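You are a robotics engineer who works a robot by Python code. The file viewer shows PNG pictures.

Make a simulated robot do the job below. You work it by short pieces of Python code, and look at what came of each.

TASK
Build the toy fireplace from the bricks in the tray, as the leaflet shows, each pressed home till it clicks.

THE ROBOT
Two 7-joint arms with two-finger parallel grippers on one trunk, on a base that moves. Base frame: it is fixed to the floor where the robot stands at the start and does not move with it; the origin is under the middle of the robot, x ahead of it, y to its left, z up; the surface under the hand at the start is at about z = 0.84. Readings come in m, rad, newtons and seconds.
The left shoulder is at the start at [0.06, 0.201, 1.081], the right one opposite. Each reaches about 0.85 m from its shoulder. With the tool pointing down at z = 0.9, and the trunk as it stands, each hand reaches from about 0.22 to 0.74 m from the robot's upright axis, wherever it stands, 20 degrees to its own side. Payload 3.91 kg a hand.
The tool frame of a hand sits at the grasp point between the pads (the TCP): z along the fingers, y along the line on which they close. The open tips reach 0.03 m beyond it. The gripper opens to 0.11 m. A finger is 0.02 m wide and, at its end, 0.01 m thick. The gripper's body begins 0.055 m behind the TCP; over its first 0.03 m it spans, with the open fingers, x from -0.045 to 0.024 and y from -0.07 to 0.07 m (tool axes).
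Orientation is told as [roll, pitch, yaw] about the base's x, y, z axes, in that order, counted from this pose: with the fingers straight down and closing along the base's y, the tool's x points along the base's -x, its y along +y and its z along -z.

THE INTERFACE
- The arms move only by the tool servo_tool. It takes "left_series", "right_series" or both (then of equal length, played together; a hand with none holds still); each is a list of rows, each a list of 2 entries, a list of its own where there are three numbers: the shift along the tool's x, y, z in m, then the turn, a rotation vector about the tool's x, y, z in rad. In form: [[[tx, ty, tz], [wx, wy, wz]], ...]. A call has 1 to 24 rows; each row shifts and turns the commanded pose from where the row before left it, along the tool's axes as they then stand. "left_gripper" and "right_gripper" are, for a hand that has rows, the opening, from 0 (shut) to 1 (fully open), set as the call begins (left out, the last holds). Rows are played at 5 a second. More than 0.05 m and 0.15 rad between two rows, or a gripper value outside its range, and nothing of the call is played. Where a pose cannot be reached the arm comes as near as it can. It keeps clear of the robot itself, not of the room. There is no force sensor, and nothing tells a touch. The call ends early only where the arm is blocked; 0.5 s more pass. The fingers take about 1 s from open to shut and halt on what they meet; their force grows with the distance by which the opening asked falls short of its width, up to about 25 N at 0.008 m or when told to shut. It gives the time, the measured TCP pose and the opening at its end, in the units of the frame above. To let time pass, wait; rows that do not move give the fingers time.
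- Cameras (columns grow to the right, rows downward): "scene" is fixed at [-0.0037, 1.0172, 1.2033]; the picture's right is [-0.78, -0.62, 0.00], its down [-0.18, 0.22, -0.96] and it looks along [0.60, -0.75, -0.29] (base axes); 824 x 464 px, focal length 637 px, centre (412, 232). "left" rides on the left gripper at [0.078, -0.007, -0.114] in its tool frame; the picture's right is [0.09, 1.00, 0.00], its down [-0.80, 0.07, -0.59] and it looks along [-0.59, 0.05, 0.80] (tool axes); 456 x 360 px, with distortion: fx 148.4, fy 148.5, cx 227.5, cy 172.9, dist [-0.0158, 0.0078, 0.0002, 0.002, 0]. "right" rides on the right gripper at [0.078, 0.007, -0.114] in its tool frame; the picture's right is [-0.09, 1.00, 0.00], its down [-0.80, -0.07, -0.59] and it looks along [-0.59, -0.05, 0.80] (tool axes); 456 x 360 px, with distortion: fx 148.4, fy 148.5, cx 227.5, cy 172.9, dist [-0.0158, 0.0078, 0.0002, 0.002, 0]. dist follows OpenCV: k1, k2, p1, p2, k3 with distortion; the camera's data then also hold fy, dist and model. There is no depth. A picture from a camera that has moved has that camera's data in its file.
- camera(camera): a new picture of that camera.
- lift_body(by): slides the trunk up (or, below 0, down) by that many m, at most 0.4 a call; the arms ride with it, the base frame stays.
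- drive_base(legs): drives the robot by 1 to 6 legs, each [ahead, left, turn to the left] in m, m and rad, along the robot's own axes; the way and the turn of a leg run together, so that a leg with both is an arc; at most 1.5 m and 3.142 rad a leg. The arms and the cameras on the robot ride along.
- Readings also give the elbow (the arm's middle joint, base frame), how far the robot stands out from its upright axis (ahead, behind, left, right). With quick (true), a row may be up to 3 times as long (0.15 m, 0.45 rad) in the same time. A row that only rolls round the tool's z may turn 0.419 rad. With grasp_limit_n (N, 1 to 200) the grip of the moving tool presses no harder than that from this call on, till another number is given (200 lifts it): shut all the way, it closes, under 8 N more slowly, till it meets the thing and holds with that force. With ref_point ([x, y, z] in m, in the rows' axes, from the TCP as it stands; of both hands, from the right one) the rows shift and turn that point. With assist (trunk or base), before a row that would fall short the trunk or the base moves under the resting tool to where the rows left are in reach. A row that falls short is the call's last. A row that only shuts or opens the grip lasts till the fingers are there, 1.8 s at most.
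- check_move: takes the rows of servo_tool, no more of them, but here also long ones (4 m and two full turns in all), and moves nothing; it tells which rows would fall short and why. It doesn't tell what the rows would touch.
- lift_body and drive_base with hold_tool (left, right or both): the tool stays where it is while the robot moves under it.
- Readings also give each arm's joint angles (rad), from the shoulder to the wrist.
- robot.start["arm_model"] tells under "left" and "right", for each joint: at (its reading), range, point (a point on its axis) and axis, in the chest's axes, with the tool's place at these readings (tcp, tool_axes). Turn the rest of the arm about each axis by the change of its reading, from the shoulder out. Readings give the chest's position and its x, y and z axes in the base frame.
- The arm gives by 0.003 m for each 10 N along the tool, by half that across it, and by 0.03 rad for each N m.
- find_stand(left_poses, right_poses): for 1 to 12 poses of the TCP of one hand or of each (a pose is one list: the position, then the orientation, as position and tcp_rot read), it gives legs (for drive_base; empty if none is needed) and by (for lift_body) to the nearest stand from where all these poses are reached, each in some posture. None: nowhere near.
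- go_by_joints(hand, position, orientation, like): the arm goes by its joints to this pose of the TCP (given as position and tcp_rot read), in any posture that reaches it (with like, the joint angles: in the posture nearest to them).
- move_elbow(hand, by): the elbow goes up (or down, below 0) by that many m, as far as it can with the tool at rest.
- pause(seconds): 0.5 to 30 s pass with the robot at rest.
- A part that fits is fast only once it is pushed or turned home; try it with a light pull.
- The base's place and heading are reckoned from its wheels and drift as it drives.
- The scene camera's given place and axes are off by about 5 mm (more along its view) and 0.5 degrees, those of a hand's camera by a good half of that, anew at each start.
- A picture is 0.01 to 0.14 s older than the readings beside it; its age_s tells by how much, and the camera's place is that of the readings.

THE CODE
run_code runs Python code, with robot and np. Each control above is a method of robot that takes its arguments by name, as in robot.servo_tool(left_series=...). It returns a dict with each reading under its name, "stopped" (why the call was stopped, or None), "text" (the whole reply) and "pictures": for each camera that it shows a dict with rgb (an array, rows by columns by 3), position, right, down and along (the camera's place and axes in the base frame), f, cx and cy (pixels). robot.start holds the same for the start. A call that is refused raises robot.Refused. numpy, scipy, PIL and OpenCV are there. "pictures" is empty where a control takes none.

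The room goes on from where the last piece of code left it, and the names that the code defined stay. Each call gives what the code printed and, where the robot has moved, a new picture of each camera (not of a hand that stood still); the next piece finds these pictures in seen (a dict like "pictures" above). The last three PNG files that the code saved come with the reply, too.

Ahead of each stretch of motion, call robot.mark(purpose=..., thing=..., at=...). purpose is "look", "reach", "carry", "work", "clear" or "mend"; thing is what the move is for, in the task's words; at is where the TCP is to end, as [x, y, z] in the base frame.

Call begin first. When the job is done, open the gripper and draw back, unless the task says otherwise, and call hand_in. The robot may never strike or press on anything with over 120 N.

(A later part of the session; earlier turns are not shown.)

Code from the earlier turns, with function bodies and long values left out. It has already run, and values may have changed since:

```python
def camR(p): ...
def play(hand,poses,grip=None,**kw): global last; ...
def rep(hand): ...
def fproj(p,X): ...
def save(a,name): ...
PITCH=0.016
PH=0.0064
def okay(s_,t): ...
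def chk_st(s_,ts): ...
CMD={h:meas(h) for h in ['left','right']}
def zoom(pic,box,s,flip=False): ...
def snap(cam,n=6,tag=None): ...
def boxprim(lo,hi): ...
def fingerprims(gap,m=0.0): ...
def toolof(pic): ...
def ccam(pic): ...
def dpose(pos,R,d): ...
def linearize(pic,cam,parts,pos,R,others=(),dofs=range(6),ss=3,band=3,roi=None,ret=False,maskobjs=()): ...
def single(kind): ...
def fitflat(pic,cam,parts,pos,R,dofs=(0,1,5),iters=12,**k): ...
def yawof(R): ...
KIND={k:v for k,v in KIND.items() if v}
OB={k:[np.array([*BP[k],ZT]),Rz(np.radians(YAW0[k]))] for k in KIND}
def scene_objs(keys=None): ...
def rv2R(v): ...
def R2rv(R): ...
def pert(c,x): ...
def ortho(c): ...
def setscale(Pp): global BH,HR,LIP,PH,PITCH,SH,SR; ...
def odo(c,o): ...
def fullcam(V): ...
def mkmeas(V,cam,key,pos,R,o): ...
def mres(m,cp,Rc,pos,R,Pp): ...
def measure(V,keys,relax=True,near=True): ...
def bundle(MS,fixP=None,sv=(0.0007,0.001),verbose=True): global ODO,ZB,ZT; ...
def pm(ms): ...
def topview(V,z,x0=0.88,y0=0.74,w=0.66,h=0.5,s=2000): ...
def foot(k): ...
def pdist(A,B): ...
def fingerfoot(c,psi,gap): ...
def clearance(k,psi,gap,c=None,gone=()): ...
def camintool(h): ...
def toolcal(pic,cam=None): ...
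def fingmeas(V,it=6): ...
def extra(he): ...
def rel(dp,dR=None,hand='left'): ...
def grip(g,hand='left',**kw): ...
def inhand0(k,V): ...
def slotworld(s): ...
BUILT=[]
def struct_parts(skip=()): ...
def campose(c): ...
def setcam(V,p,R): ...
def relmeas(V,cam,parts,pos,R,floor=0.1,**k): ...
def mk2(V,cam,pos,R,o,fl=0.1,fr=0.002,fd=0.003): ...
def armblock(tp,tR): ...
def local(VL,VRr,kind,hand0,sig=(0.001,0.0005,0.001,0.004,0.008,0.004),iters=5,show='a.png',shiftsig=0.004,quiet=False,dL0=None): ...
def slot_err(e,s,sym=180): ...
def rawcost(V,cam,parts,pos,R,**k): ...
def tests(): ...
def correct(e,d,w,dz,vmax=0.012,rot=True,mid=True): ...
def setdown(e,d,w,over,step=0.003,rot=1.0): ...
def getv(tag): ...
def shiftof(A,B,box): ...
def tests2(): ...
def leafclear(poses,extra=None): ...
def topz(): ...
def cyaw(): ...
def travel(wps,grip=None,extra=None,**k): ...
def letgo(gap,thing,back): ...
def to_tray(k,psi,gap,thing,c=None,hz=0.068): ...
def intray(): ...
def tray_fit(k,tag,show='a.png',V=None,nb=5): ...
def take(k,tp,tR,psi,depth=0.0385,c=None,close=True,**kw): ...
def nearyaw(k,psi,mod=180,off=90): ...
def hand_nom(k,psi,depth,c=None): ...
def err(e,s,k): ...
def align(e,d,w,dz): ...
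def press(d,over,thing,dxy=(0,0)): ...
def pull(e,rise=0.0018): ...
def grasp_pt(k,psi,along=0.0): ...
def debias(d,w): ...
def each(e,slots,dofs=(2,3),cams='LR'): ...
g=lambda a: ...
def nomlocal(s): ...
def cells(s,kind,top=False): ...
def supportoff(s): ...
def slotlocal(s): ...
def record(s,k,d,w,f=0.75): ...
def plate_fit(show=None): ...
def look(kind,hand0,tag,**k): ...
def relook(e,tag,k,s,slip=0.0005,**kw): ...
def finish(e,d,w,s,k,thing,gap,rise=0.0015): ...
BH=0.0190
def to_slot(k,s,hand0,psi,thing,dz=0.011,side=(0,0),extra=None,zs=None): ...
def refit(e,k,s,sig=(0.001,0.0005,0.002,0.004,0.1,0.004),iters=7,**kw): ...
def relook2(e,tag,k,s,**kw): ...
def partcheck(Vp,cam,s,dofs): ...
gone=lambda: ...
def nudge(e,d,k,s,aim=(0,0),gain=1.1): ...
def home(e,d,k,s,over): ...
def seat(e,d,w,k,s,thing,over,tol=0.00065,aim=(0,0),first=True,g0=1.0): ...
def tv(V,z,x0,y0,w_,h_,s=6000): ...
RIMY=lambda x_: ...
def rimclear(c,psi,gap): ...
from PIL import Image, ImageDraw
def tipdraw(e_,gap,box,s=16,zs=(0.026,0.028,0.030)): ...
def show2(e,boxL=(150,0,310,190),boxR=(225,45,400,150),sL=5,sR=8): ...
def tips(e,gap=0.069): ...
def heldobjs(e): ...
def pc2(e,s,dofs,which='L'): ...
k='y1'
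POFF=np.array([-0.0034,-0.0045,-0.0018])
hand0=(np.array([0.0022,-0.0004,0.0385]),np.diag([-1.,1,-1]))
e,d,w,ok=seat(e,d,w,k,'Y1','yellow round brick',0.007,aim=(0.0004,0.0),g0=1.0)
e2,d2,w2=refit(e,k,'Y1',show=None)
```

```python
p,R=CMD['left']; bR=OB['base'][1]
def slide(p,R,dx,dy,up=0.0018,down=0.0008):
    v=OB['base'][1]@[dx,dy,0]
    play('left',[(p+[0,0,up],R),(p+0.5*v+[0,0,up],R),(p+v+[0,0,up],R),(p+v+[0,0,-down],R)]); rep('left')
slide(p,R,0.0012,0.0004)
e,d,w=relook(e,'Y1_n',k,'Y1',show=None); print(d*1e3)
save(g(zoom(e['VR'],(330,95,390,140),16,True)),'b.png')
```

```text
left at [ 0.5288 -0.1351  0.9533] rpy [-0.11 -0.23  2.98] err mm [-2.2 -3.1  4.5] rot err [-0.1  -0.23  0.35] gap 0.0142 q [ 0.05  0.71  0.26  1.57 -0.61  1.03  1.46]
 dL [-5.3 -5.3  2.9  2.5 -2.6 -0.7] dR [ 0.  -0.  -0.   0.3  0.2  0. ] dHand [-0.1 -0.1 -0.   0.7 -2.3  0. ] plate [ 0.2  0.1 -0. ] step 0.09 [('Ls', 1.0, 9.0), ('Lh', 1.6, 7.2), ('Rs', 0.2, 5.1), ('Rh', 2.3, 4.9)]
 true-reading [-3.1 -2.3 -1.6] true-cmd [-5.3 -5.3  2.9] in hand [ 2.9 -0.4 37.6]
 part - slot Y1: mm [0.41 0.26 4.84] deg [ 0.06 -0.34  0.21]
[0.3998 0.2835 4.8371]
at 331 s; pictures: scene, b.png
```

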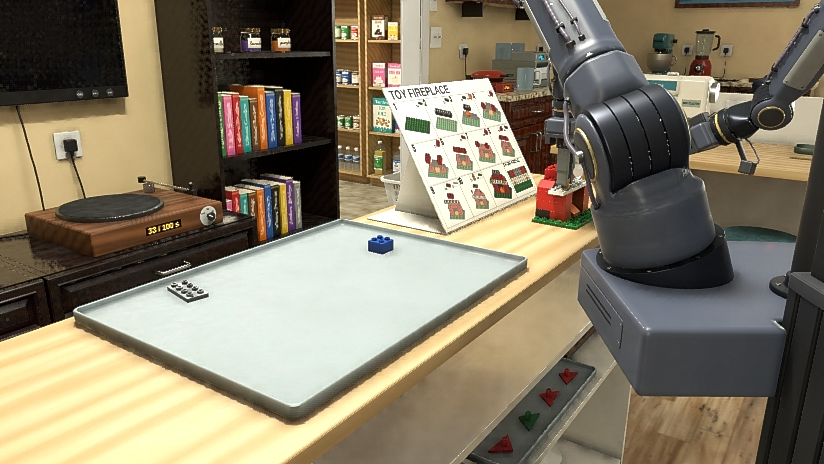

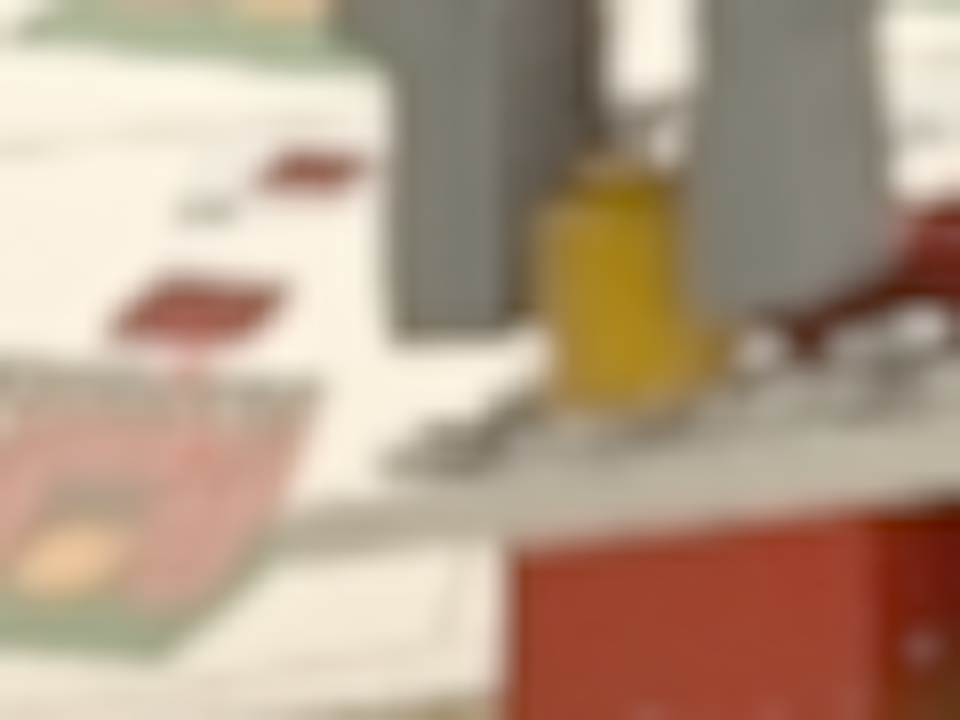

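```python
def lin(a): a=np.asarray(a,float)/255; return np.where(a<0.04045,a/12.92,((a+0.055)/1.055)**2.4)
from scipy.ndimage import map_coordinates
def samp(V,uv):
    I=np.asarray(V['rgb'],float); return np.stack([map_coordinates(I[...,c_],[uv[...,1],uv[...,0]],order=3) for c_ in range(3)],-1)
def lateral(V,cam,s,zs,half=0.016):
    sp,sR=slotworld(s); dirv=sp-np.array(cam['position']); dirv[2]=0; dirv/=np.linalg.norm(dirv); perp=np.array([dirv[1],-dirv[0],0])
    t=np.arange(-half,half+1e-9,0.0002); out=[]
    for z in zs:
        P=sp+np.outer(t,perp)+[0,0,z]; uv=np.array([np.ravel(fproj(cam,p_)) for p_ in P]); out.append(samp(V,uv))
    return t,np.array(out),perp
camR_=setcam(e['VR'],*e['cr'])
zs=np.arange(0.034,-0.0101,-0.0002)
t,im,perp=lateral(e['VR'],camR_,'Y1',zs,0.03); print(perp)
Vh=getv('Y1_hR'); t,imh,_=lateral(Vh,camR_,'Y1',zs,0.03)
def mk(im):
    a=np.clip(g(np.clip(im,0,255).astype(np.uint8)),0,255).astype(np.uint8); a=np.array(Image.fromarray(a).resize((a.shape[1]*3,a.shape[0]*3),Image.BICUBIC))
    for x_ in (0,-0.00465,0.00465,-0.00766,0.00766): a[::4,int((x_+0.03)/0.0002*3+1)]=(0,0,255)
    for z_ in (0,0.0043): a[int((0.034-z_)/0.0002*3+1),::4]=(0,0,255)
    return a
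save(np.hstack([mk(im),mk(imh)]),'a.png')
for z in (0.006,0.007,0.008,0.009):
    i=int(round((0.034-z)/0.0002)); r=im[i]; y=r[:,0]-r[:,2]; m=np.abs(t)<0.013
    print(z,np.round(y[m][::5]).astype(int))
```

```text
[ 0.496  -0.8683  0.    ]
0.006 [ 34  32  30  29  32  41  54  69  81  90  96 101 104 106 104 100  93  84  74  63  52  41  33  28  27  26]
0.007 [ 38  37  34  33  36  45  60  76  90  99 106 110 113 114 112 106  98  89  79  67  55  44  34  29  27  27]
0.008 [ 42  40  38  37  40  49  64  80  95 105 112 116 118 118 115 109 100  90  79  67  55  44  34  29  27  27]
0.009 [ 44  42  41  40  43  52  66  82  97 108 115 119 120 120 115 108  98  86  74  62  51  40  32  27  25  25]
at 331 s; pictures: a.png
```

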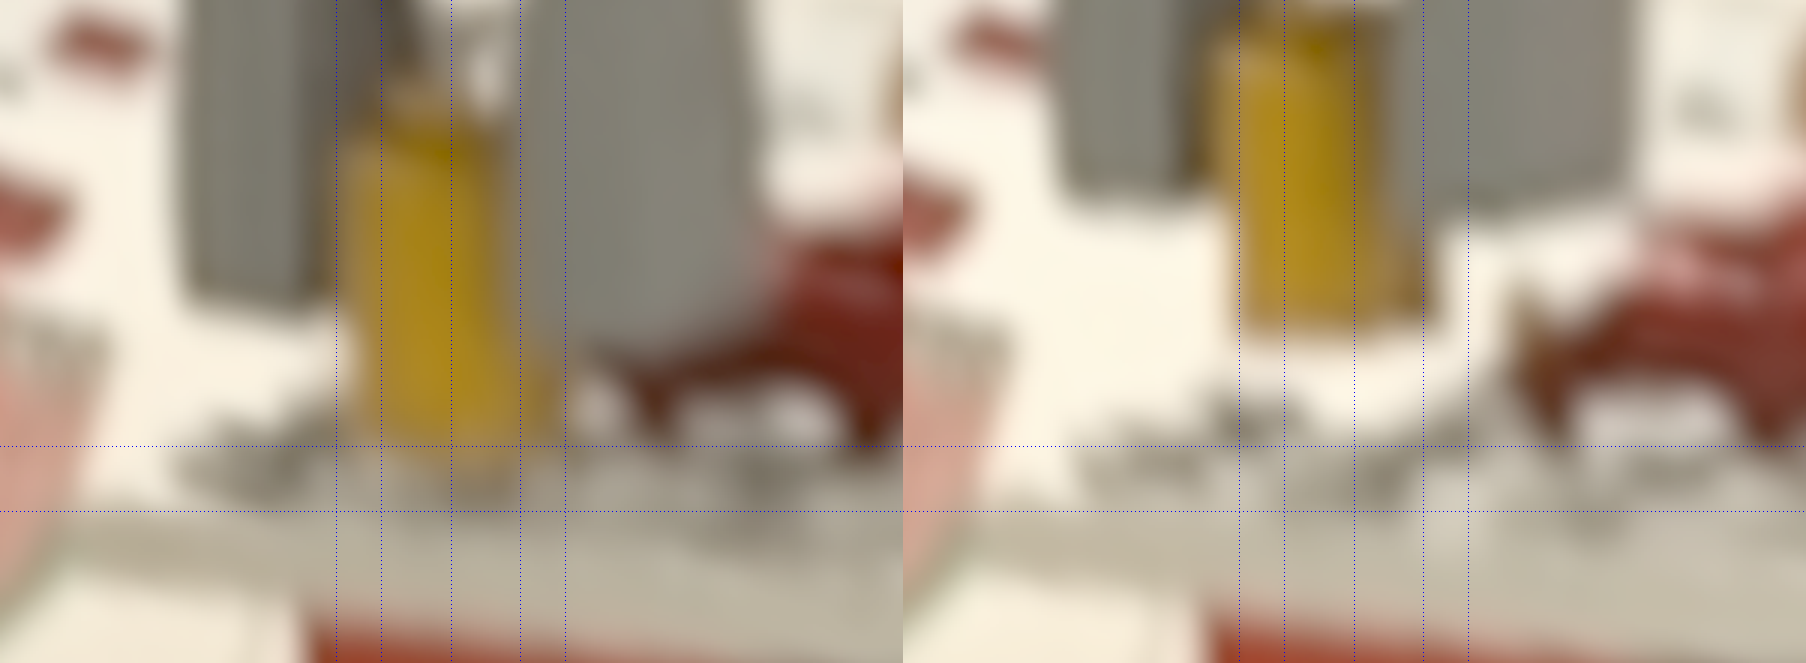

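```python
import copy
def topcut(V,cam,s,z,base,half=0.026,st=0.0001):
    lp,lR=slotlocal(s); bp,bR=base; sp=bp+bR@lp
    t=np.arange(-half,half+1e-9,st); X,Y=np.meshgrid(t,-t,indexing='ij')
    P=sp+(np.stack([-X,Y,np.full_like(X,z)],-1))@bR.T
    import cv2
    Rc=camR(cam); Pc=(P.reshape(-1,3)-np.array(cam['position']))@Rc
    uv=np.array(fproj(cam,P.reshape(-1,3))).reshape(P.shape[:2]+(2,))
    return t,samp(V,uv)
keep=[OB['base'][0].copy(),OB['base'][1].copy()]; BK=list(BUILT)
EE={'Y1_n':(e,keep,'Y1',0.0043)}
BUILT[:]=[b for b in BK if b[0]!='Y2']
for tag,z,dz in (('Y2_t',0.0043,0.003),('Y2_p',0.0,0.0065)):
    VL_=getv(tag);VR_=getv(tag+'R')
    try:
        e_=local(VL_,VR_,'rd',(np.array([0.0021,-0.0003,0.0375]),np.diag([-1.,1,-1])),dL0=None,iters=8,show=None); e_.update(VL=VL_,VR=VR_,kind='rd')
        print(tag,(err(e_,'Y2','y2')[0]*1e3).round(2))
        EE[tag]=(e_,[OB['base'][0].copy(),OB['base'][1].copy()],'Y2',z)
    except Exception:
        import traceback; traceback.print_exc()
    OB['base']=[keep[0].copy(),keep[1].copy()]
BUILT[:]=BK
ims=[]
for tag,(e_,base,s_,z) in EE.items():
    cam=setcam(e_['VL'],*e_['cl']); col=[]
    for zz in (z,z+0.019+0.0043):
        t,im=topcut(e_['VL'],cam,s_,zz,base)
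        a=np.clip(255*(np.clip(im,0,255)/255)**0.6,0,255).astype(np.uint8); I=Image.fromarray(a); dr=ImageDraw.Draw(I); c0=260
        for r_ in (76.6,46.5): dr.ellipse([c0-r_,c0-r_,c0+r_,c0+r_],outline=(0,255,255))
        dr.text((5,5),tag,fill=(255,255,255)); col.append(np.array(I))
    ims.append(np.vstack(col))
save(np.hstack(ims),'a.png')
```

```text
dL [-4.2 -5.   1.  -0.5  0.9  0.2] dR [-0.  -0.1 -0.   0.6 -0.1 -0.4] dHand [ 0.   0.1  0.1  0.5 -1.7  0. ] plate [-0.6 -0.2  0.3] step 0.2 [('Ls', 0.4, 13.2), ('Lh', 0.9, 6.4), ('Rs', 0.2, 6.1), ('Rh', 1.2, 6.6)]
 part - slot Y2: mm [-0.98  0.24  4.36] deg [-0.02  0.06  0.25]
Y2_t [-0.99  0.19  4.36]
 dL [-3.3 -5.   4.   0.8  1.   0.4] dR [-0.  -0.2 -0.1  1.  -0.1 -0.8] dHand [ 0.1  0.2 -0.3  0.6 -0.4  0. ] plate [-0.2 -0.3  5.3] step 0.06 [('Ls', 0.2, 12.2), ('Lh', 0.8, 6.5), ('Rs', 0.7, 5.8), ('Rh', 1.7, 3.5)]
 part - slot Y2: mm [ 0.05  0.1  -0.52] deg [-0.15  0.09  0.06]
Y2_p [ 0.05  0.1  -0.52]
at 331 s; pictures: a.png
```

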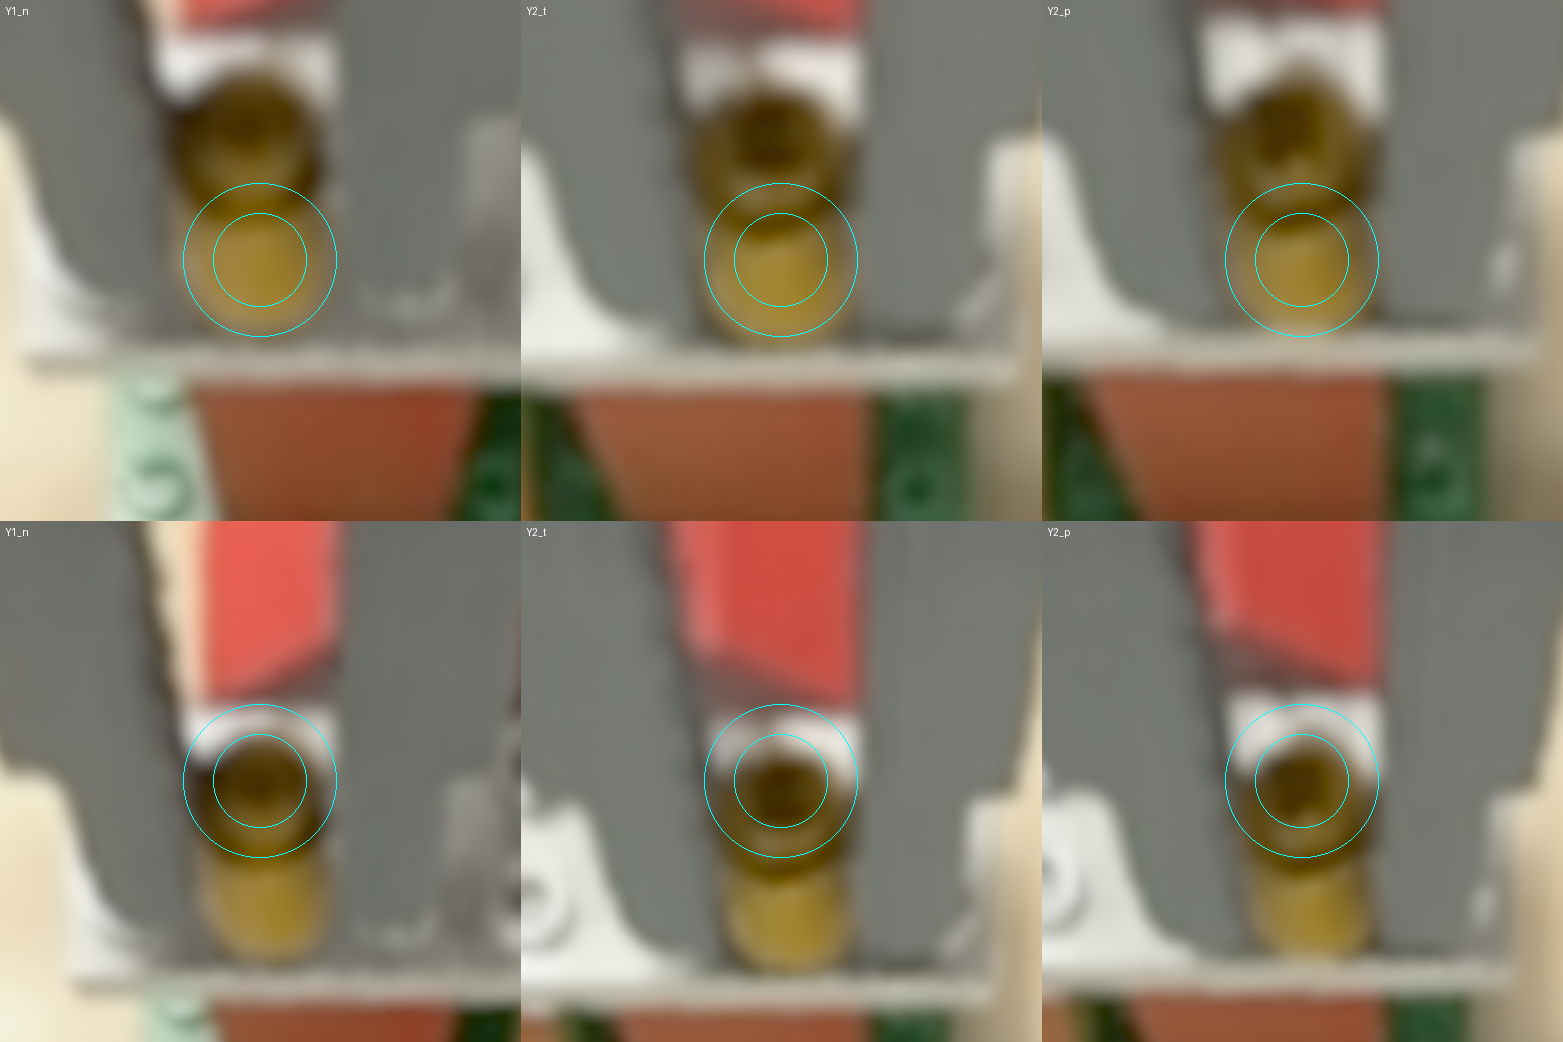

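```python
def edgeprof(e_,base,ys,z,x0=-0.0157):
    cam=setcam(e_['VL'],*e_['cl']); lp,lR=slotlocal('MP'); bp,bR=base; out=[]
    t=np.arange(-0.003,0.0031,0.0001)
    for y in ys:
        P=np.array([bp+bR@(lp+lR@[x0+a,y+b,z]) for b in (-0.003,0,0.003) for a in t]); v=samp(e_['VL'],np.array(fproj(cam,P)))[:,2].reshape(3,-1).mean(0)
        gr=np.gradient(v); i=np.argmax(gr); wv=np.clip(gr-0.5*gr[i],0,None); out.append((wv@t)/wv.sum())
    return (np.array(out)*1e3).round(2)
ys=[-0.055,-0.045,-0.038,-0.02,0.02,0.038,0.045,0.055]
for tag,(e_,base,s_,z) in EE.items(): print(tag,edgeprof(e_,base,ys,0.0))
def yprof(e_,base,s_,z):
    cam=setcam(e_['VL'],*e_['cl']); lp,lR=slotlocal(s_); bp,bR=base; t=np.arange(-0.012,0.0,0.0001)
    P=np.array([bp+bR@(lp+[a,b,z]) for b in (-0.002,0,0.002) for a in t]); c_=samp(e_['VL'],np.array(fproj(cam,P))); v=(c_[:,0]-c_[:,2]).reshape(3,-1).mean(0)
    gr=np.gradient(v); i=np.argmax(gr); wv=np.clip(gr-0.5*gr[i],0,None); return round((wv@t)/wv.sum()*1e3+7.66,2)
for tag,(e_,base,s_,z) in EE.items(): print(tag,'brick front edge',yprof(e_,base,s_,z))
```

```text
Y1_n [0.15 0.12 0.15 0.21 0.1  0.15 0.16 0.23]
Y2_t [-0.49 -0.49 -0.28  0.87  0.97  1.56  1.39  1.31]
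Y2_p [-0.53 -0.5  -0.17  1.64  0.94  1.26  1.39  1.43]
Y1_n brick front edge 1.17
Y2_t brick front edge -0.11
Y2_p brick front edge 1.0
at 331 s; pictures: none, as the robot has not moved
```

```python
p,R=CMD['left']
robot.mark(purpose='work',thing='yellow round brick',at=(e['tp']+[0.0005,0.0005,-0.0048]).tolist())
slide(p,R,0.0007,0.00065,up=0.0030,down=0.0)
e,d,w=relook(e,'Y1_n2',k,'Y1',show=None); print(d*1e3)
save(g(zoom(e['VR'],(330,95,390,140),16,True)),'b.png')
```

```text
left at [ 0.53   -0.1348  0.9525] rpy [-0.29 -0.06  3.09] err mm [-1.6 -3.4  3.7] rot err [-0.28 -0.07  0.47] gap 0.0142 q [ 0.05  0.71  0.26  1.57 -0.61  1.03  1.46]
 dL [-4.9 -5.7  2.5  2.1 -3.7 -0.6] dR [-0.  -0.   0.   0.3  0.1 -0. ] dHand [ 0.1  0.1 -0.1  1.   0.1  0. ] plate [ 0.1  0.  -2.2] step 0.2 [('Ls', 1.4, 8.8), ('Lh', 1.9, 6.6), ('Rs', 0.2, 5.3), ('Rh', 0.6, 6.0)]
 true-reading [-3.3 -2.3 -1.2] true-cmd [-4.9 -5.7  2.5] in hand [ 3.  -0.2 37.4]
 part - slot Y1: mm [1.   0.56 4.66] deg [-0.05  0.02  0.35]
[0.9751 0.61   4.6584]
at 332 s; pictures: scene, b.png
```

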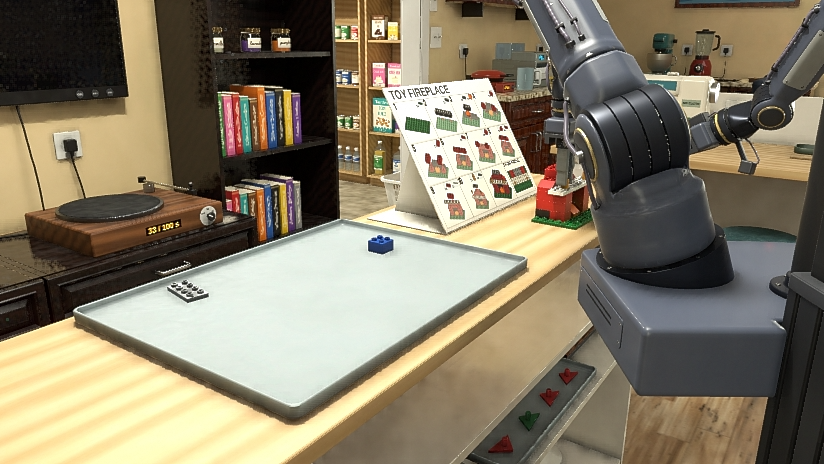

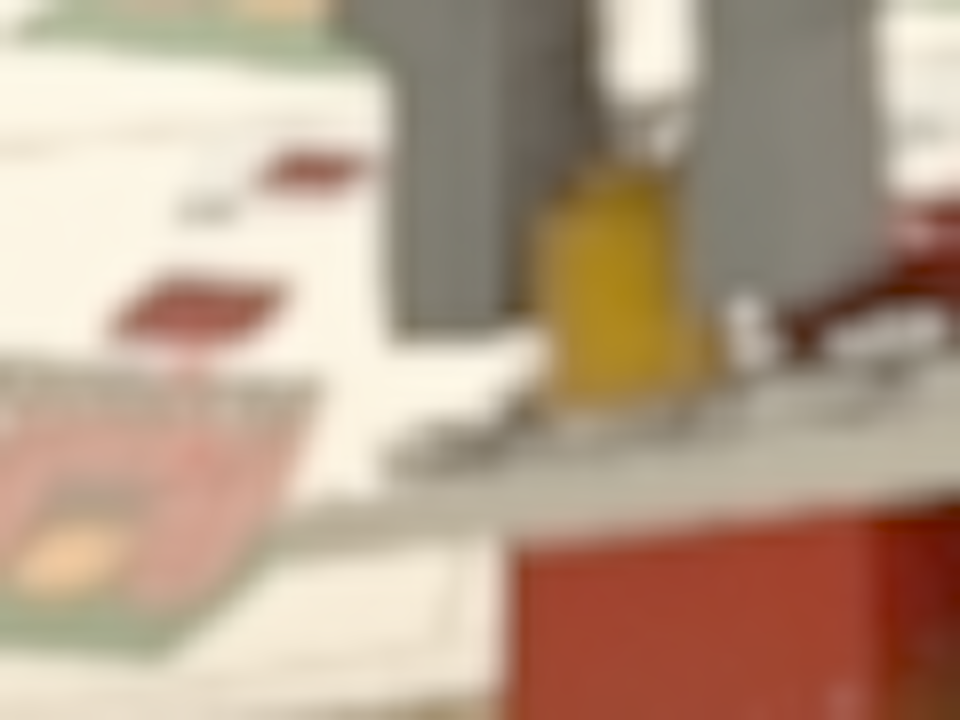

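```python
VL20=ortho(snap('left',20,'Y1_n2_20'))
def platecut(V,cam,base,z,y0,y1,x0=-0.022,x1=0.022,st=0.00008):
    lp,lR=slotlocal('MP'); bp,bR=base
    xs=np.arange(x1,x0,-st); ys=np.arange(y1,y0,-st); X,Y=np.meshgrid(xs,ys,indexing='ij')
    P=bp+(lp+np.stack([X,Y,np.full_like(X,z)],-1)@lR.T)@bR.T
    im=samp(V,np.array(fproj(cam,P.reshape(-1,3))).reshape(P.shape[:2]+(2,)))
    from scipy.ndimage import gaussian_filter
    L=np.log(np.clip(im,5,255)); a=np.clip(128+(L-gaussian_filter(L.mean(-1),45)[...,None])*260,0,255).astype(np.uint8)
    I=Image.fromarray(a); dr=ImageDraw.Draw(I)
    for i in (-0.5,0.5):
        for j in np.arange(-4.5,5):
            u=(y1-j*PITCH)/st; v=(x1-i*PITCH)/st; r_=0.00465/st
            dr.ellipse([u-r_,v-r_,u+r_,v+r_],outline=(255,0,255)); dr.line([u-4,v,u+4,v],fill=(255,0,255)); dr.line([u,v-4,u,v+4],fill=(255,0,255))
    return np.array(I)
base=[OB['base'][0].copy(),OB['base'][1].copy()]
a=platecut(VL20,setcam(VL20,*e['cl']),base,PH+0.0043,-0.045,0.088)
e_,b_,_,_=EE['Y2_p']; b=platecut(e_['VL'],setcam(e_['VL'],*e_['cl']),b_,PH+0.0043,-0.088,0.045)
save(np.vstack([a,b[:,:a.shape[1]]]),'a.png'); print(PITCH,PH,BH)
```

```text
0.015801775287277473 0.0063207101149109915 0.019
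at 332 s; pictures: a.png
```

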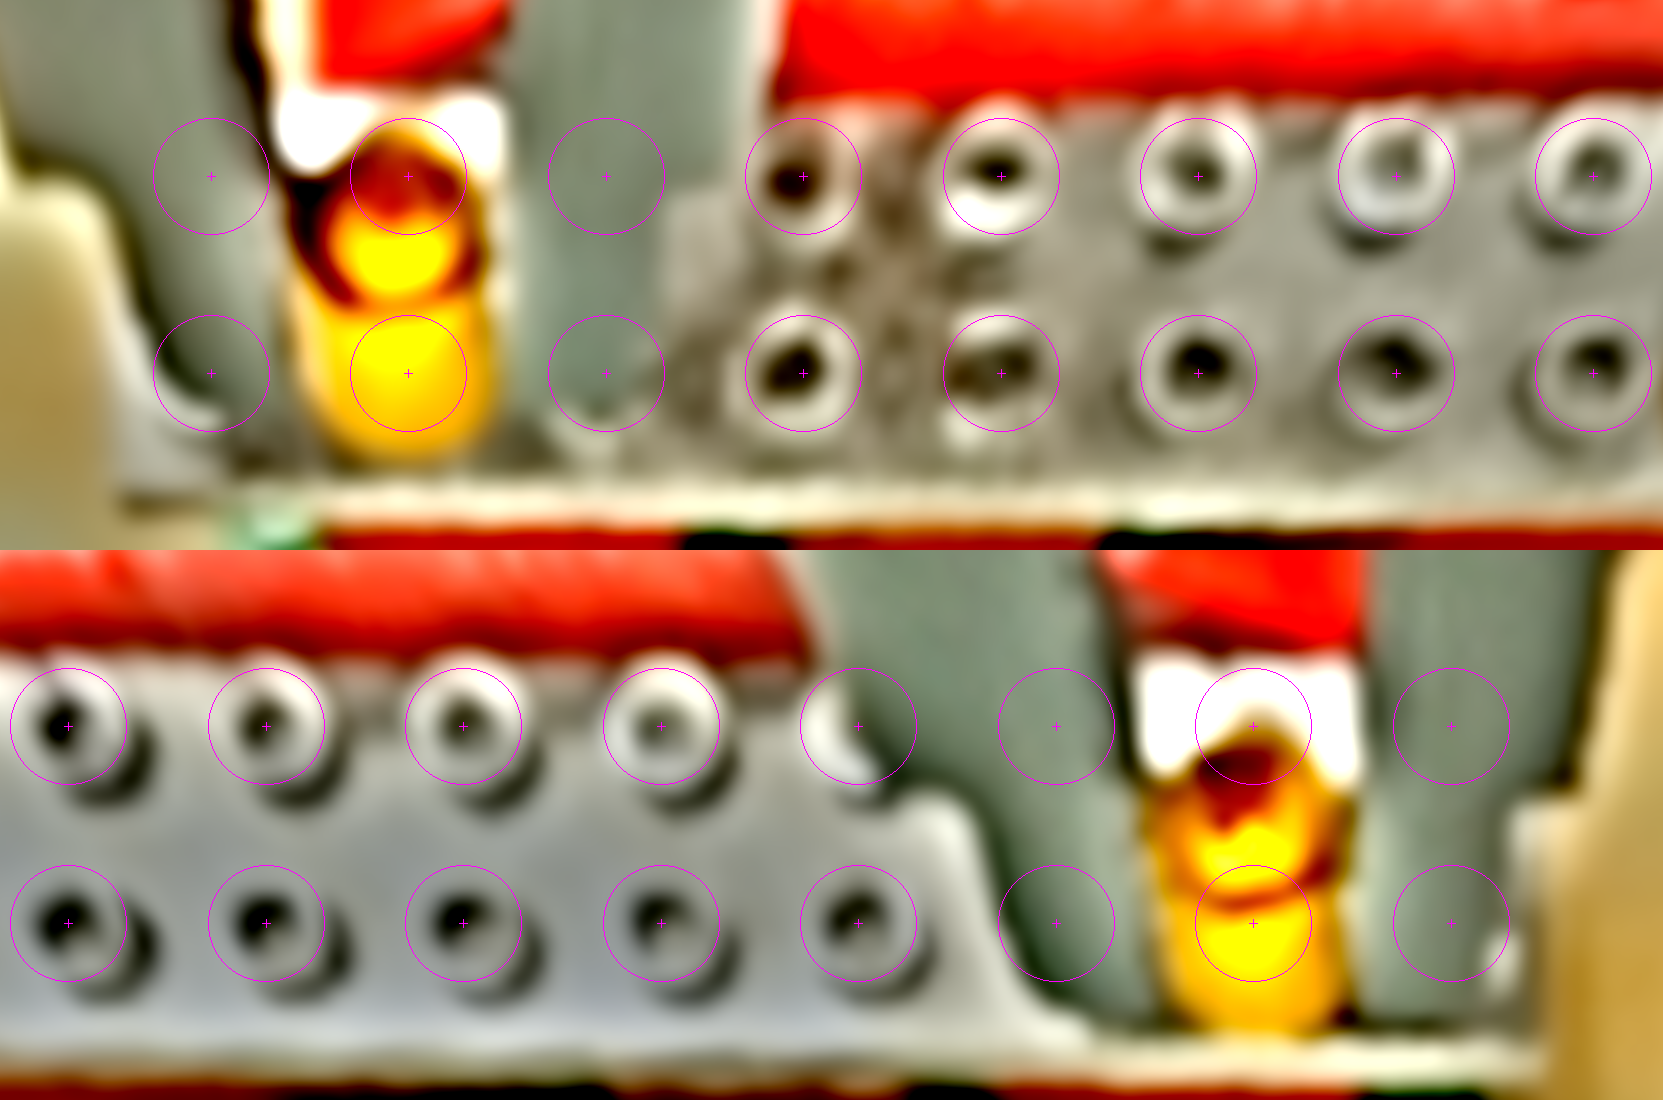

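```python
VR20=ortho(snap('right',20,'Y1_n2R_20'))
camR_=setcam(e['VR'],*e['cr'])
def prof(V,z,half=0.030,dz=0.001):
    t,im,perp=lateral(V,camR_,'Y1',[z-dz,z,z+dz],half); return t,im.mean(0)
def edge(t,v,lo,hi,linear):
    v=lin(v) if linear else v; m=(t>=lo)&(t<=hi); a,b=v[m][0],v[m][-1]
    f=(v[m]-a)/(b-a); return round((hi-f.mean()*(hi-lo))*1e3,2)
views={'hover':(getv('Y1_hR'),0.0115),'t':(getv('Y1_tR'),0.0048),'n':(getv('Y1_nR'),0.0048),'n2':(VR20,0.0047)}
for tag,(V_,zb) in views.items():
    t,v=prof(V_,zb+0.014); t2,v2=prof(V_,-0.020); t3,v3=prof(V_,zb+0.024)
    for L in (False,True):
        print(tag,'lin' if L else 'gam','finger left',edge(t,v[:,1],-0.0225,-0.015,L),'finger right',edge(t3,v3[:,1],0.016,0.024,L),'pillar left',edge(t2,v2[:,1],-0.014,-0.006,L), end=' ')
        if tag=='hover':
            t4,v4=prof(V_,zb+0.0035); print('brick',edge(t4,v4[:,2],-0.0125,-0.005,L),edge(t4,v4[:,2],0.0025,0.009,L),end='')
        print()
Vpl=getv('plate'); zs=np.arange(0.020,-0.0151,-0.0001)
def mk2_(V_):
    t,im,_=lateral(V_,camR_,'Y1',zs[::2],0.03); gr=im.mean(-1); a=np.clip((gr-70)*255/150,0,255).astype(np.uint8); a=np.array(Image.fromarray(a).resize((a.shape[1]*3,a.shape[0]*3),Image.BICUBIC).convert('RGB'))
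    I=Image.fromarray(a); dr=ImageDraw.Draw(I); sp,sR=slotworld('Y1'); cp=np.array(camR_['position']); dv=sp-cp; dv[2]=0; dv/=np.linalg.norm(dv); pp=np.array([dv[1],-dv[0],0])
    def uv(P):
        s_=((sp-cp)@dv)/((P-cp)@dv); Q=cp+(P-cp)*s_-sp; return ((Q@pp+0.03)/0.0002*3+1,(0.020-Q[2])/0.0002*3+1)
    for i in (0,1):
        for j in (-2,-1,0,1):
            for z in (0,0.0043):
                dr.line([uv(sp+sR@[i*PITCH+0.00465*np.cos(a_),j*PITCH+0.00465*np.sin(a_),z]) for a_ in np.linspace(0,2*np.pi,30)],fill=(255,0,0))
    return np.array(I)
save(np.vstack([np.hstack([mk2_(Vpl),mk2_(views['hover'][0])]),np.hstack([mk2_(views['t'][0]),mk2_(VR20)])]),'a.png')
```

```text
hover gam finger left -20.41 finger right 19.31 pillar left -10.21 brick -8.34 5.87
hover lin finger left -20.73 finger right 19.65 pillar left -10.49 brick -8.94 6.19
t gam finger left -18.66 finger right 21.04 pillar left -10.05 
t lin finger left -18.97 finger right 21.31 pillar left -10.29 
n gam finger left -18.64 finger right 20.82 pillar left -9.99 
n lin finger left -18.93 finger right 21.13 pillar left -10.19 
n2 gam finger left -18.63 finger right 20.68 pillar left -9.97 
n2 lin finger left -18.93 finger right 20.98 pillar left -10.14
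at 332 s; pictures: a.png
```

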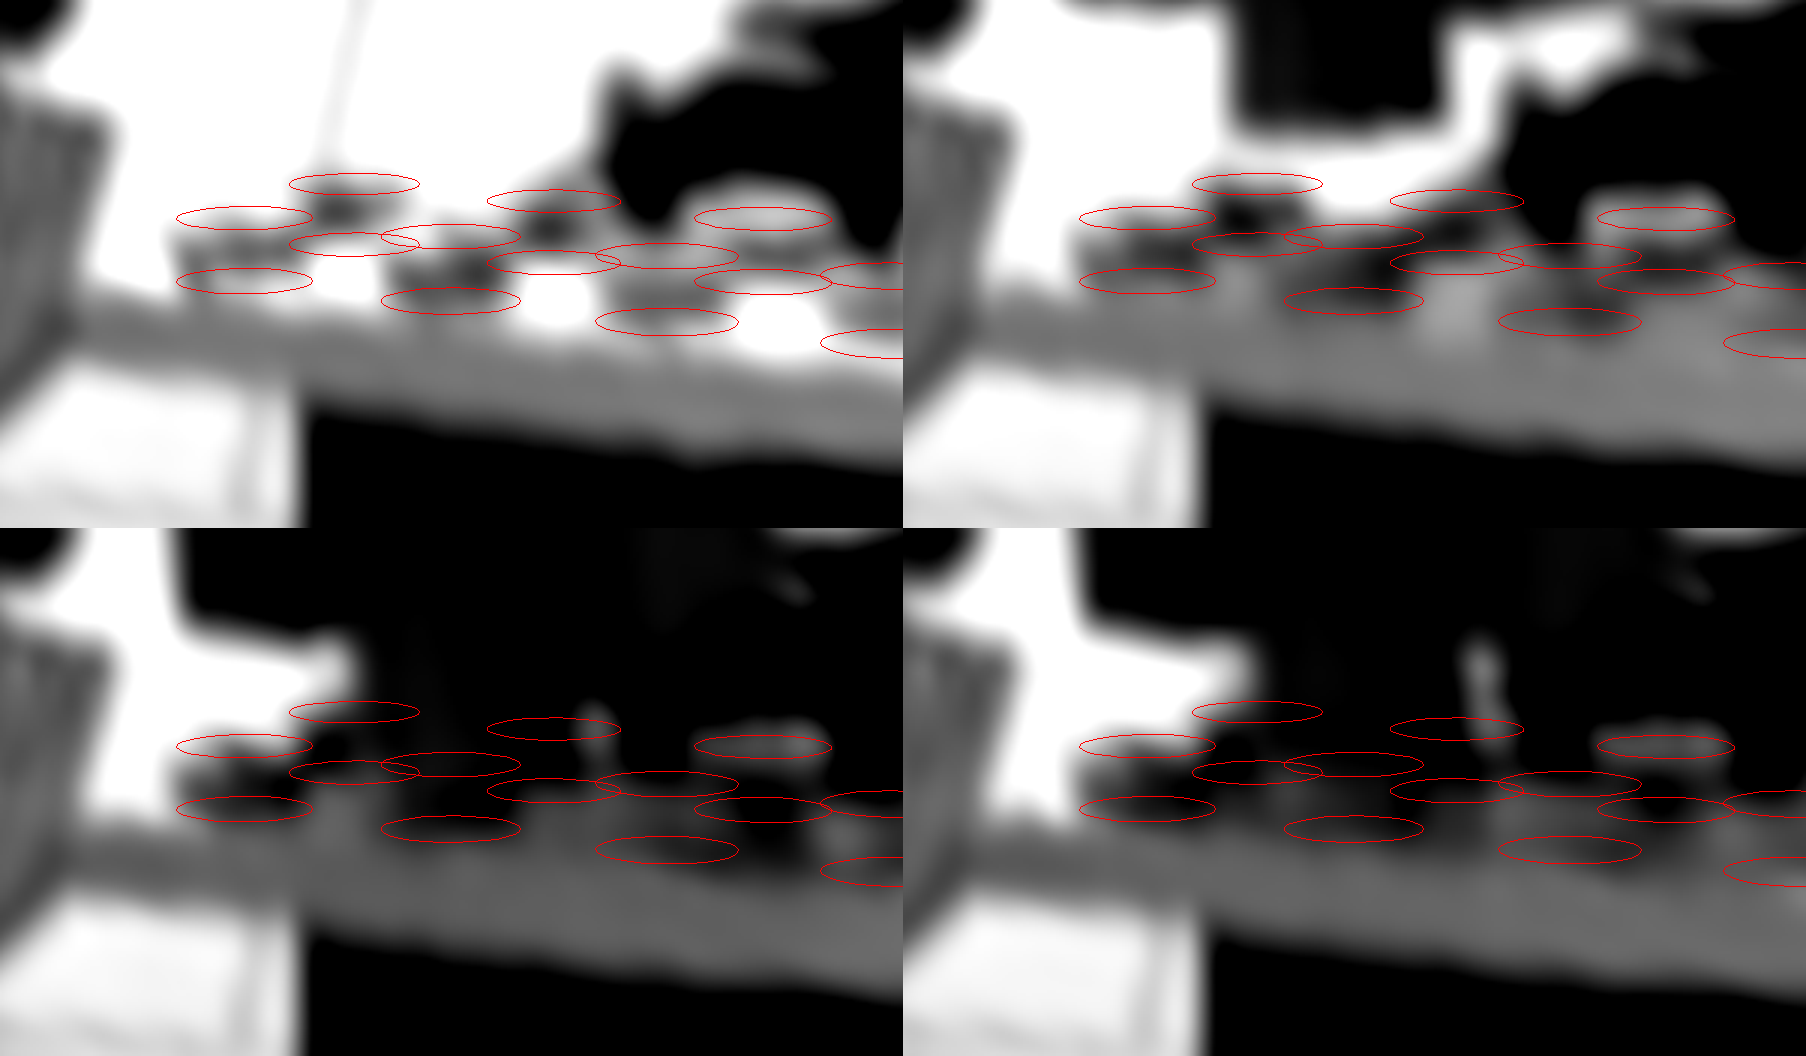

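```python
p,R=CMD['left']
av=np.array([0.868,0.496,0]); bv=np.array([0.496,-0.868,0])
pts=[(0,0,0.0026),(-0.0001,-0.0004,0.0026),(-0.0003,-0.0007,0.0026),(-0.0006,-0.0007,0.0026),(-0.0006,-0.0007,0.0010)]
play('left',[(p+a*av+b*bv+[0,0,z],R) for a,b,z in pts]); rep('left')
e,d,w=relook(e,'Y1_n3',k,'Y1',show=None); print(d*1e3)
V_=e['VR']; zb=d[2]
t,v=prof(V_,zb+0.014); t2,v2=prof(V_,-0.020); t3,v3=prof(V_,zb+0.024)
print('finger left',edge(t,v[:,1],-0.0225,-0.015,False),'finger right',edge(t3,v3[:,1],0.016,0.024,False),'pillar left',edge(t2,v2[:,1],-0.014,-0.006,False))
save(g(zoom(e['VR'],(330,95,390,140),16,True)),'b.png')
```

```text
left at [ 0.53   -0.1345  0.9525] rpy [-0.17 -0.11  3.09] err mm [-0.8 -3.5  2.7] rot err [-0.17 -0.12  0.47] gap 0.0142 q [ 0.05  0.71  0.26  1.57 -0.61  1.03  1.46]
 dL [-3.9 -5.5  1.6  2.6 -2.5 -0.8] dR [-0.  -0.  -0.   0.3  0.2 -0.2] dHand [ 0.  -0.1 -0.   0.6 -0.8  0. ] plate [0.4 0.2 1.5] step 0.05 [('Ls', 1.2, 8.8), ('Lh', 1.9, 6.8), ('Rs', 0.5, 5.2), ('Rh', 3.0, 5.4)]
 true-reading [-3.1 -2.1 -1.1] true-cmd [-3.9 -5.5  1.6] in hand [ 3.  -0.3 37.4]
 part - slot Y1: mm [1.01 0.69 4.77] deg [-0.1  -0.23  0.37]
[0.9781 0.7403 4.7736]
finger left -19.1 finger right 20.24 pillar left -10.19
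at 334 s; pictures: scene, b.png
```

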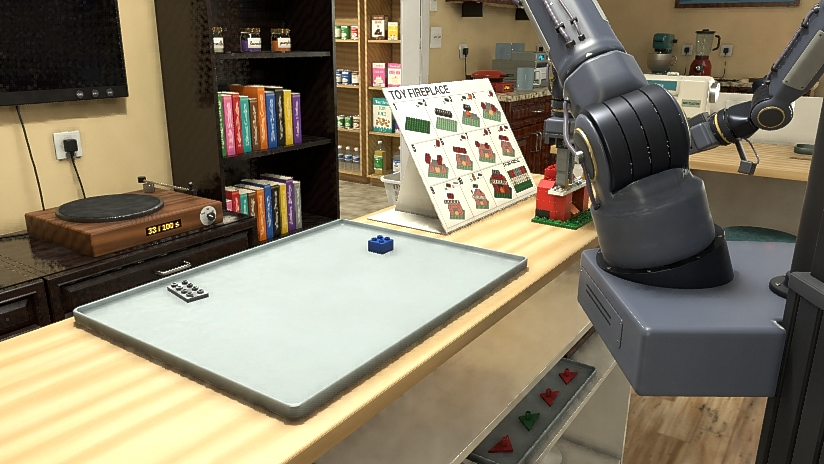

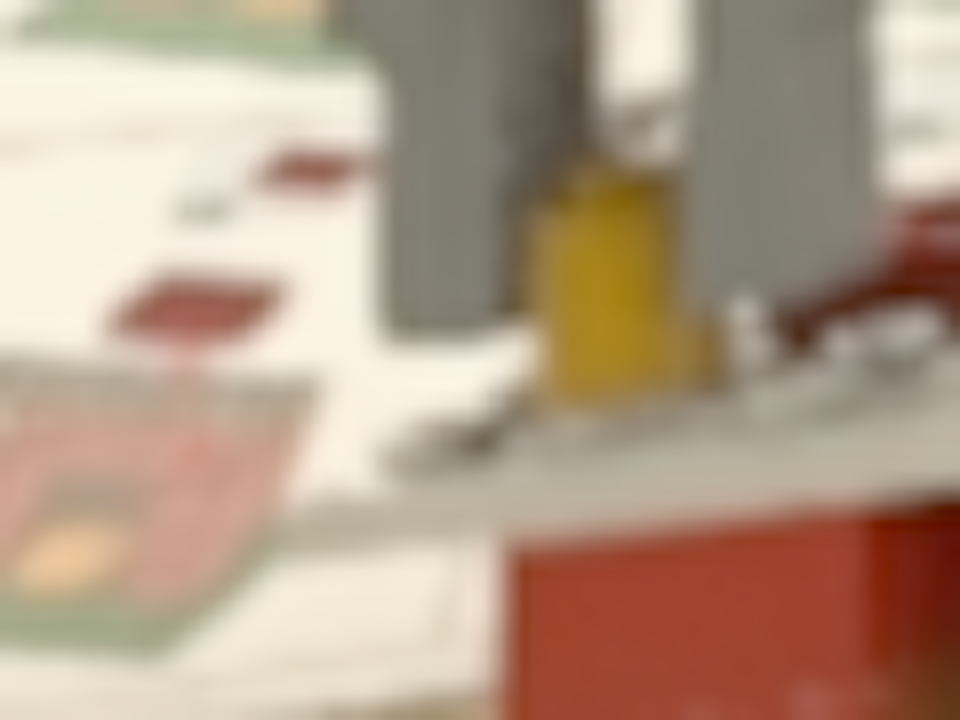

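```python
p,R=CMD['left']
pts=[(0,0,0.0019),(-0.0003,0,0.0019),(-0.0006,0,0.0019),(-0.0009,0,0.0019),(-0.0009,0,0.0005)]
play('left',[(p+a*av+b*bv+[0,0,z],R) for a,b,z in pts]); rep('left')
def status(tag):
    global e,d,w
    e,d,w=relook(e,tag,k,'Y1',show=None); print(d*1e3)
    V_=e['VR']; zb=d[2]
    t,v=prof(V_,zb+0.014); t2,v2=prof(V_,-0.020); t3,v3=prof(V_,zb+0.024)
    fl,fr,pl=edge(t,v[:,1],-0.0225,-0.015,False),edge(t3,v3[:,1],0.016,0.024,False),edge(t2,v2[:,1],-0.014,-0.006,False)
    print('finger',fl,fr,'pillar',pl,'perp',round((fl+fr)/2-0.75-(pl+9.97),2))
    save(g(zoom(e['VR'],(330,95,390,140),16,True)),'b.png')
status('Y1_n4')
```

```text
left at [ 0.5291 -0.1331  0.9502] rpy [-0.06 -0.17  3.09] err mm [-0.9 -1.6 -0.1] rot err [-0.05 -0.17  0.47] gap 0.0142 q [ 0.05  0.71  0.26  1.57 -0.61  1.03  1.46]
 dL [-4.4 -4.3 -0.2  1.5 -2.8 -0.7] dR [ 0.  -0.1  0.   0.3  0.1  0.2] dHand [-0.1 -0.1 -0.   0.4  1.6 -0. ] plate [-0.5  0.3 -4. ] step 0.05 [('Ls', 0.9, 8.6), ('Lh', 1.7, 6.8), ('Rs', 0.4, 5.4), ('Rh', 1.7, 5.4)]
 true-reading [-3.5 -2.7 -0.1] true-cmd [-4.4 -4.3 -0.2] in hand [ 2.9 -0.4 37.4]
 part - slot Y1: mm [0.07 1.21 3.5 ] deg [ 0.17 -0.07  0.46]
[0.0162 1.2084 3.5001]
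finger -19.59 18.68 pillar -9.94 perp -1.24
at 335 s; pictures: scene, b.png
```

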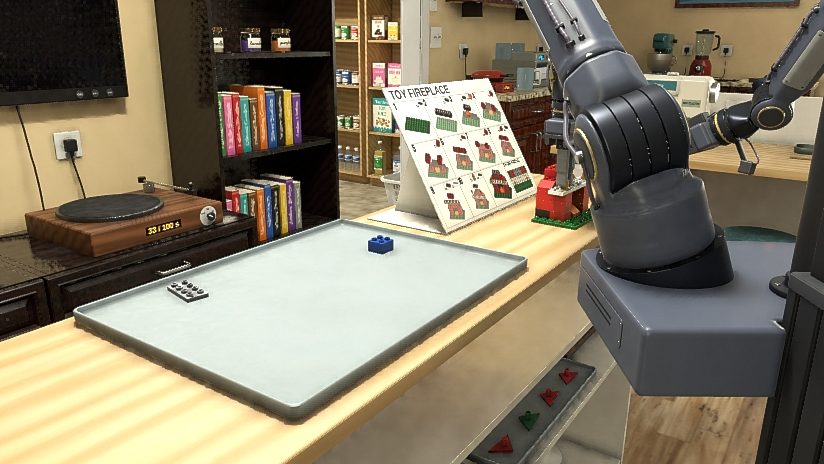

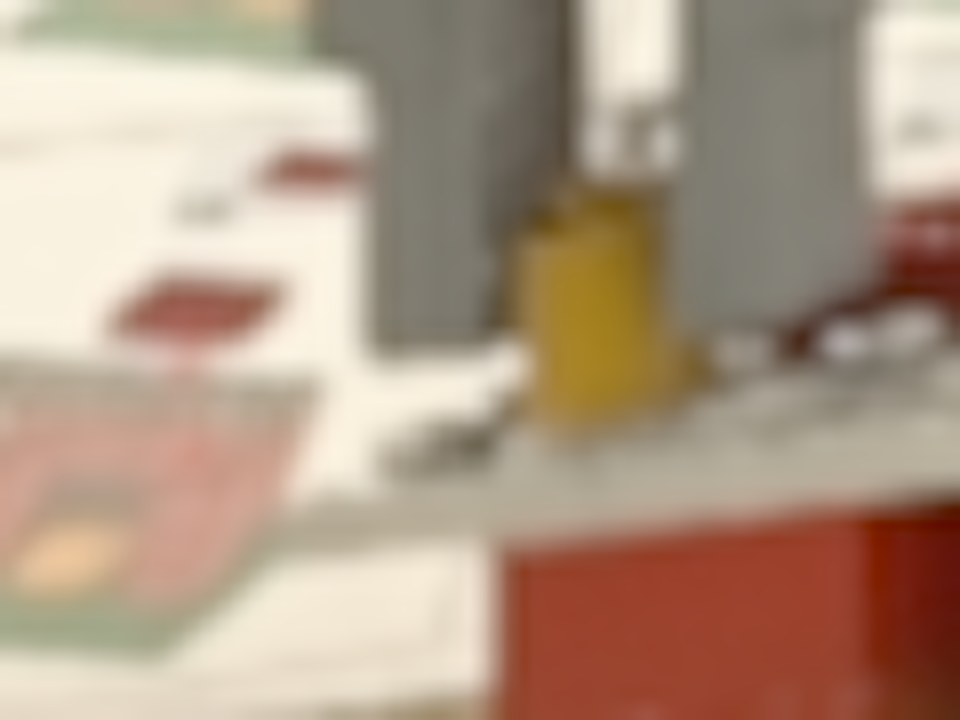

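```python
robot.mark(purpose='work',thing='yellow round brick',at=(e['tp']-[0,0,d[2]]).tolist())
z0=d[2]; e,d,w=home(e,d,k,'Y1',0.007); print('sank',(z0-d[2])*1e3,d*1e3)
save(g(zoom(e['VR'],(330,95,390,140),16,True)),'b.png')
```

```text
left at [ 0.5288 -0.1342  0.9479] rpy [-0.06 -0.17  3.09] err mm [-1.2 -2.7  6.3] rot err [-0.05 -0.17  0.47] gap 0.0142 q [ 0.04  0.72  0.25  1.57 -0.62  1.02  1.46]
 dL [-4.3 -5.4  5.4  4.1 -2.5 -0.8] dR [ 0.  -0.  -0.   0.5  0.3 -0.1] dHand [ 0.1  0.  -0.3  0.3 -0.5  0. ] plate [-0.  -0.7 -1.4] step 0.2 [('Ls', 1.3, 8.5), ('Lh', 1.1, 8.1), ('Rs', 0.9, 5.2), ('Rh', 5.0, 5.6)]
 true-reading [-3.1 -2.7 -0.8] true-cmd [-4.3 -5.4  5.4] in hand [ 3.  -0.4 37.1]
 part - slot Y1: mm [0.01 0.78 0.74] deg [ 0.14 -0.2   0.53]
sank 2.7564165969394816 [-0.0205  0.7805  0.7437]
at 336 s; pictures: scene, a.png, b.png
```

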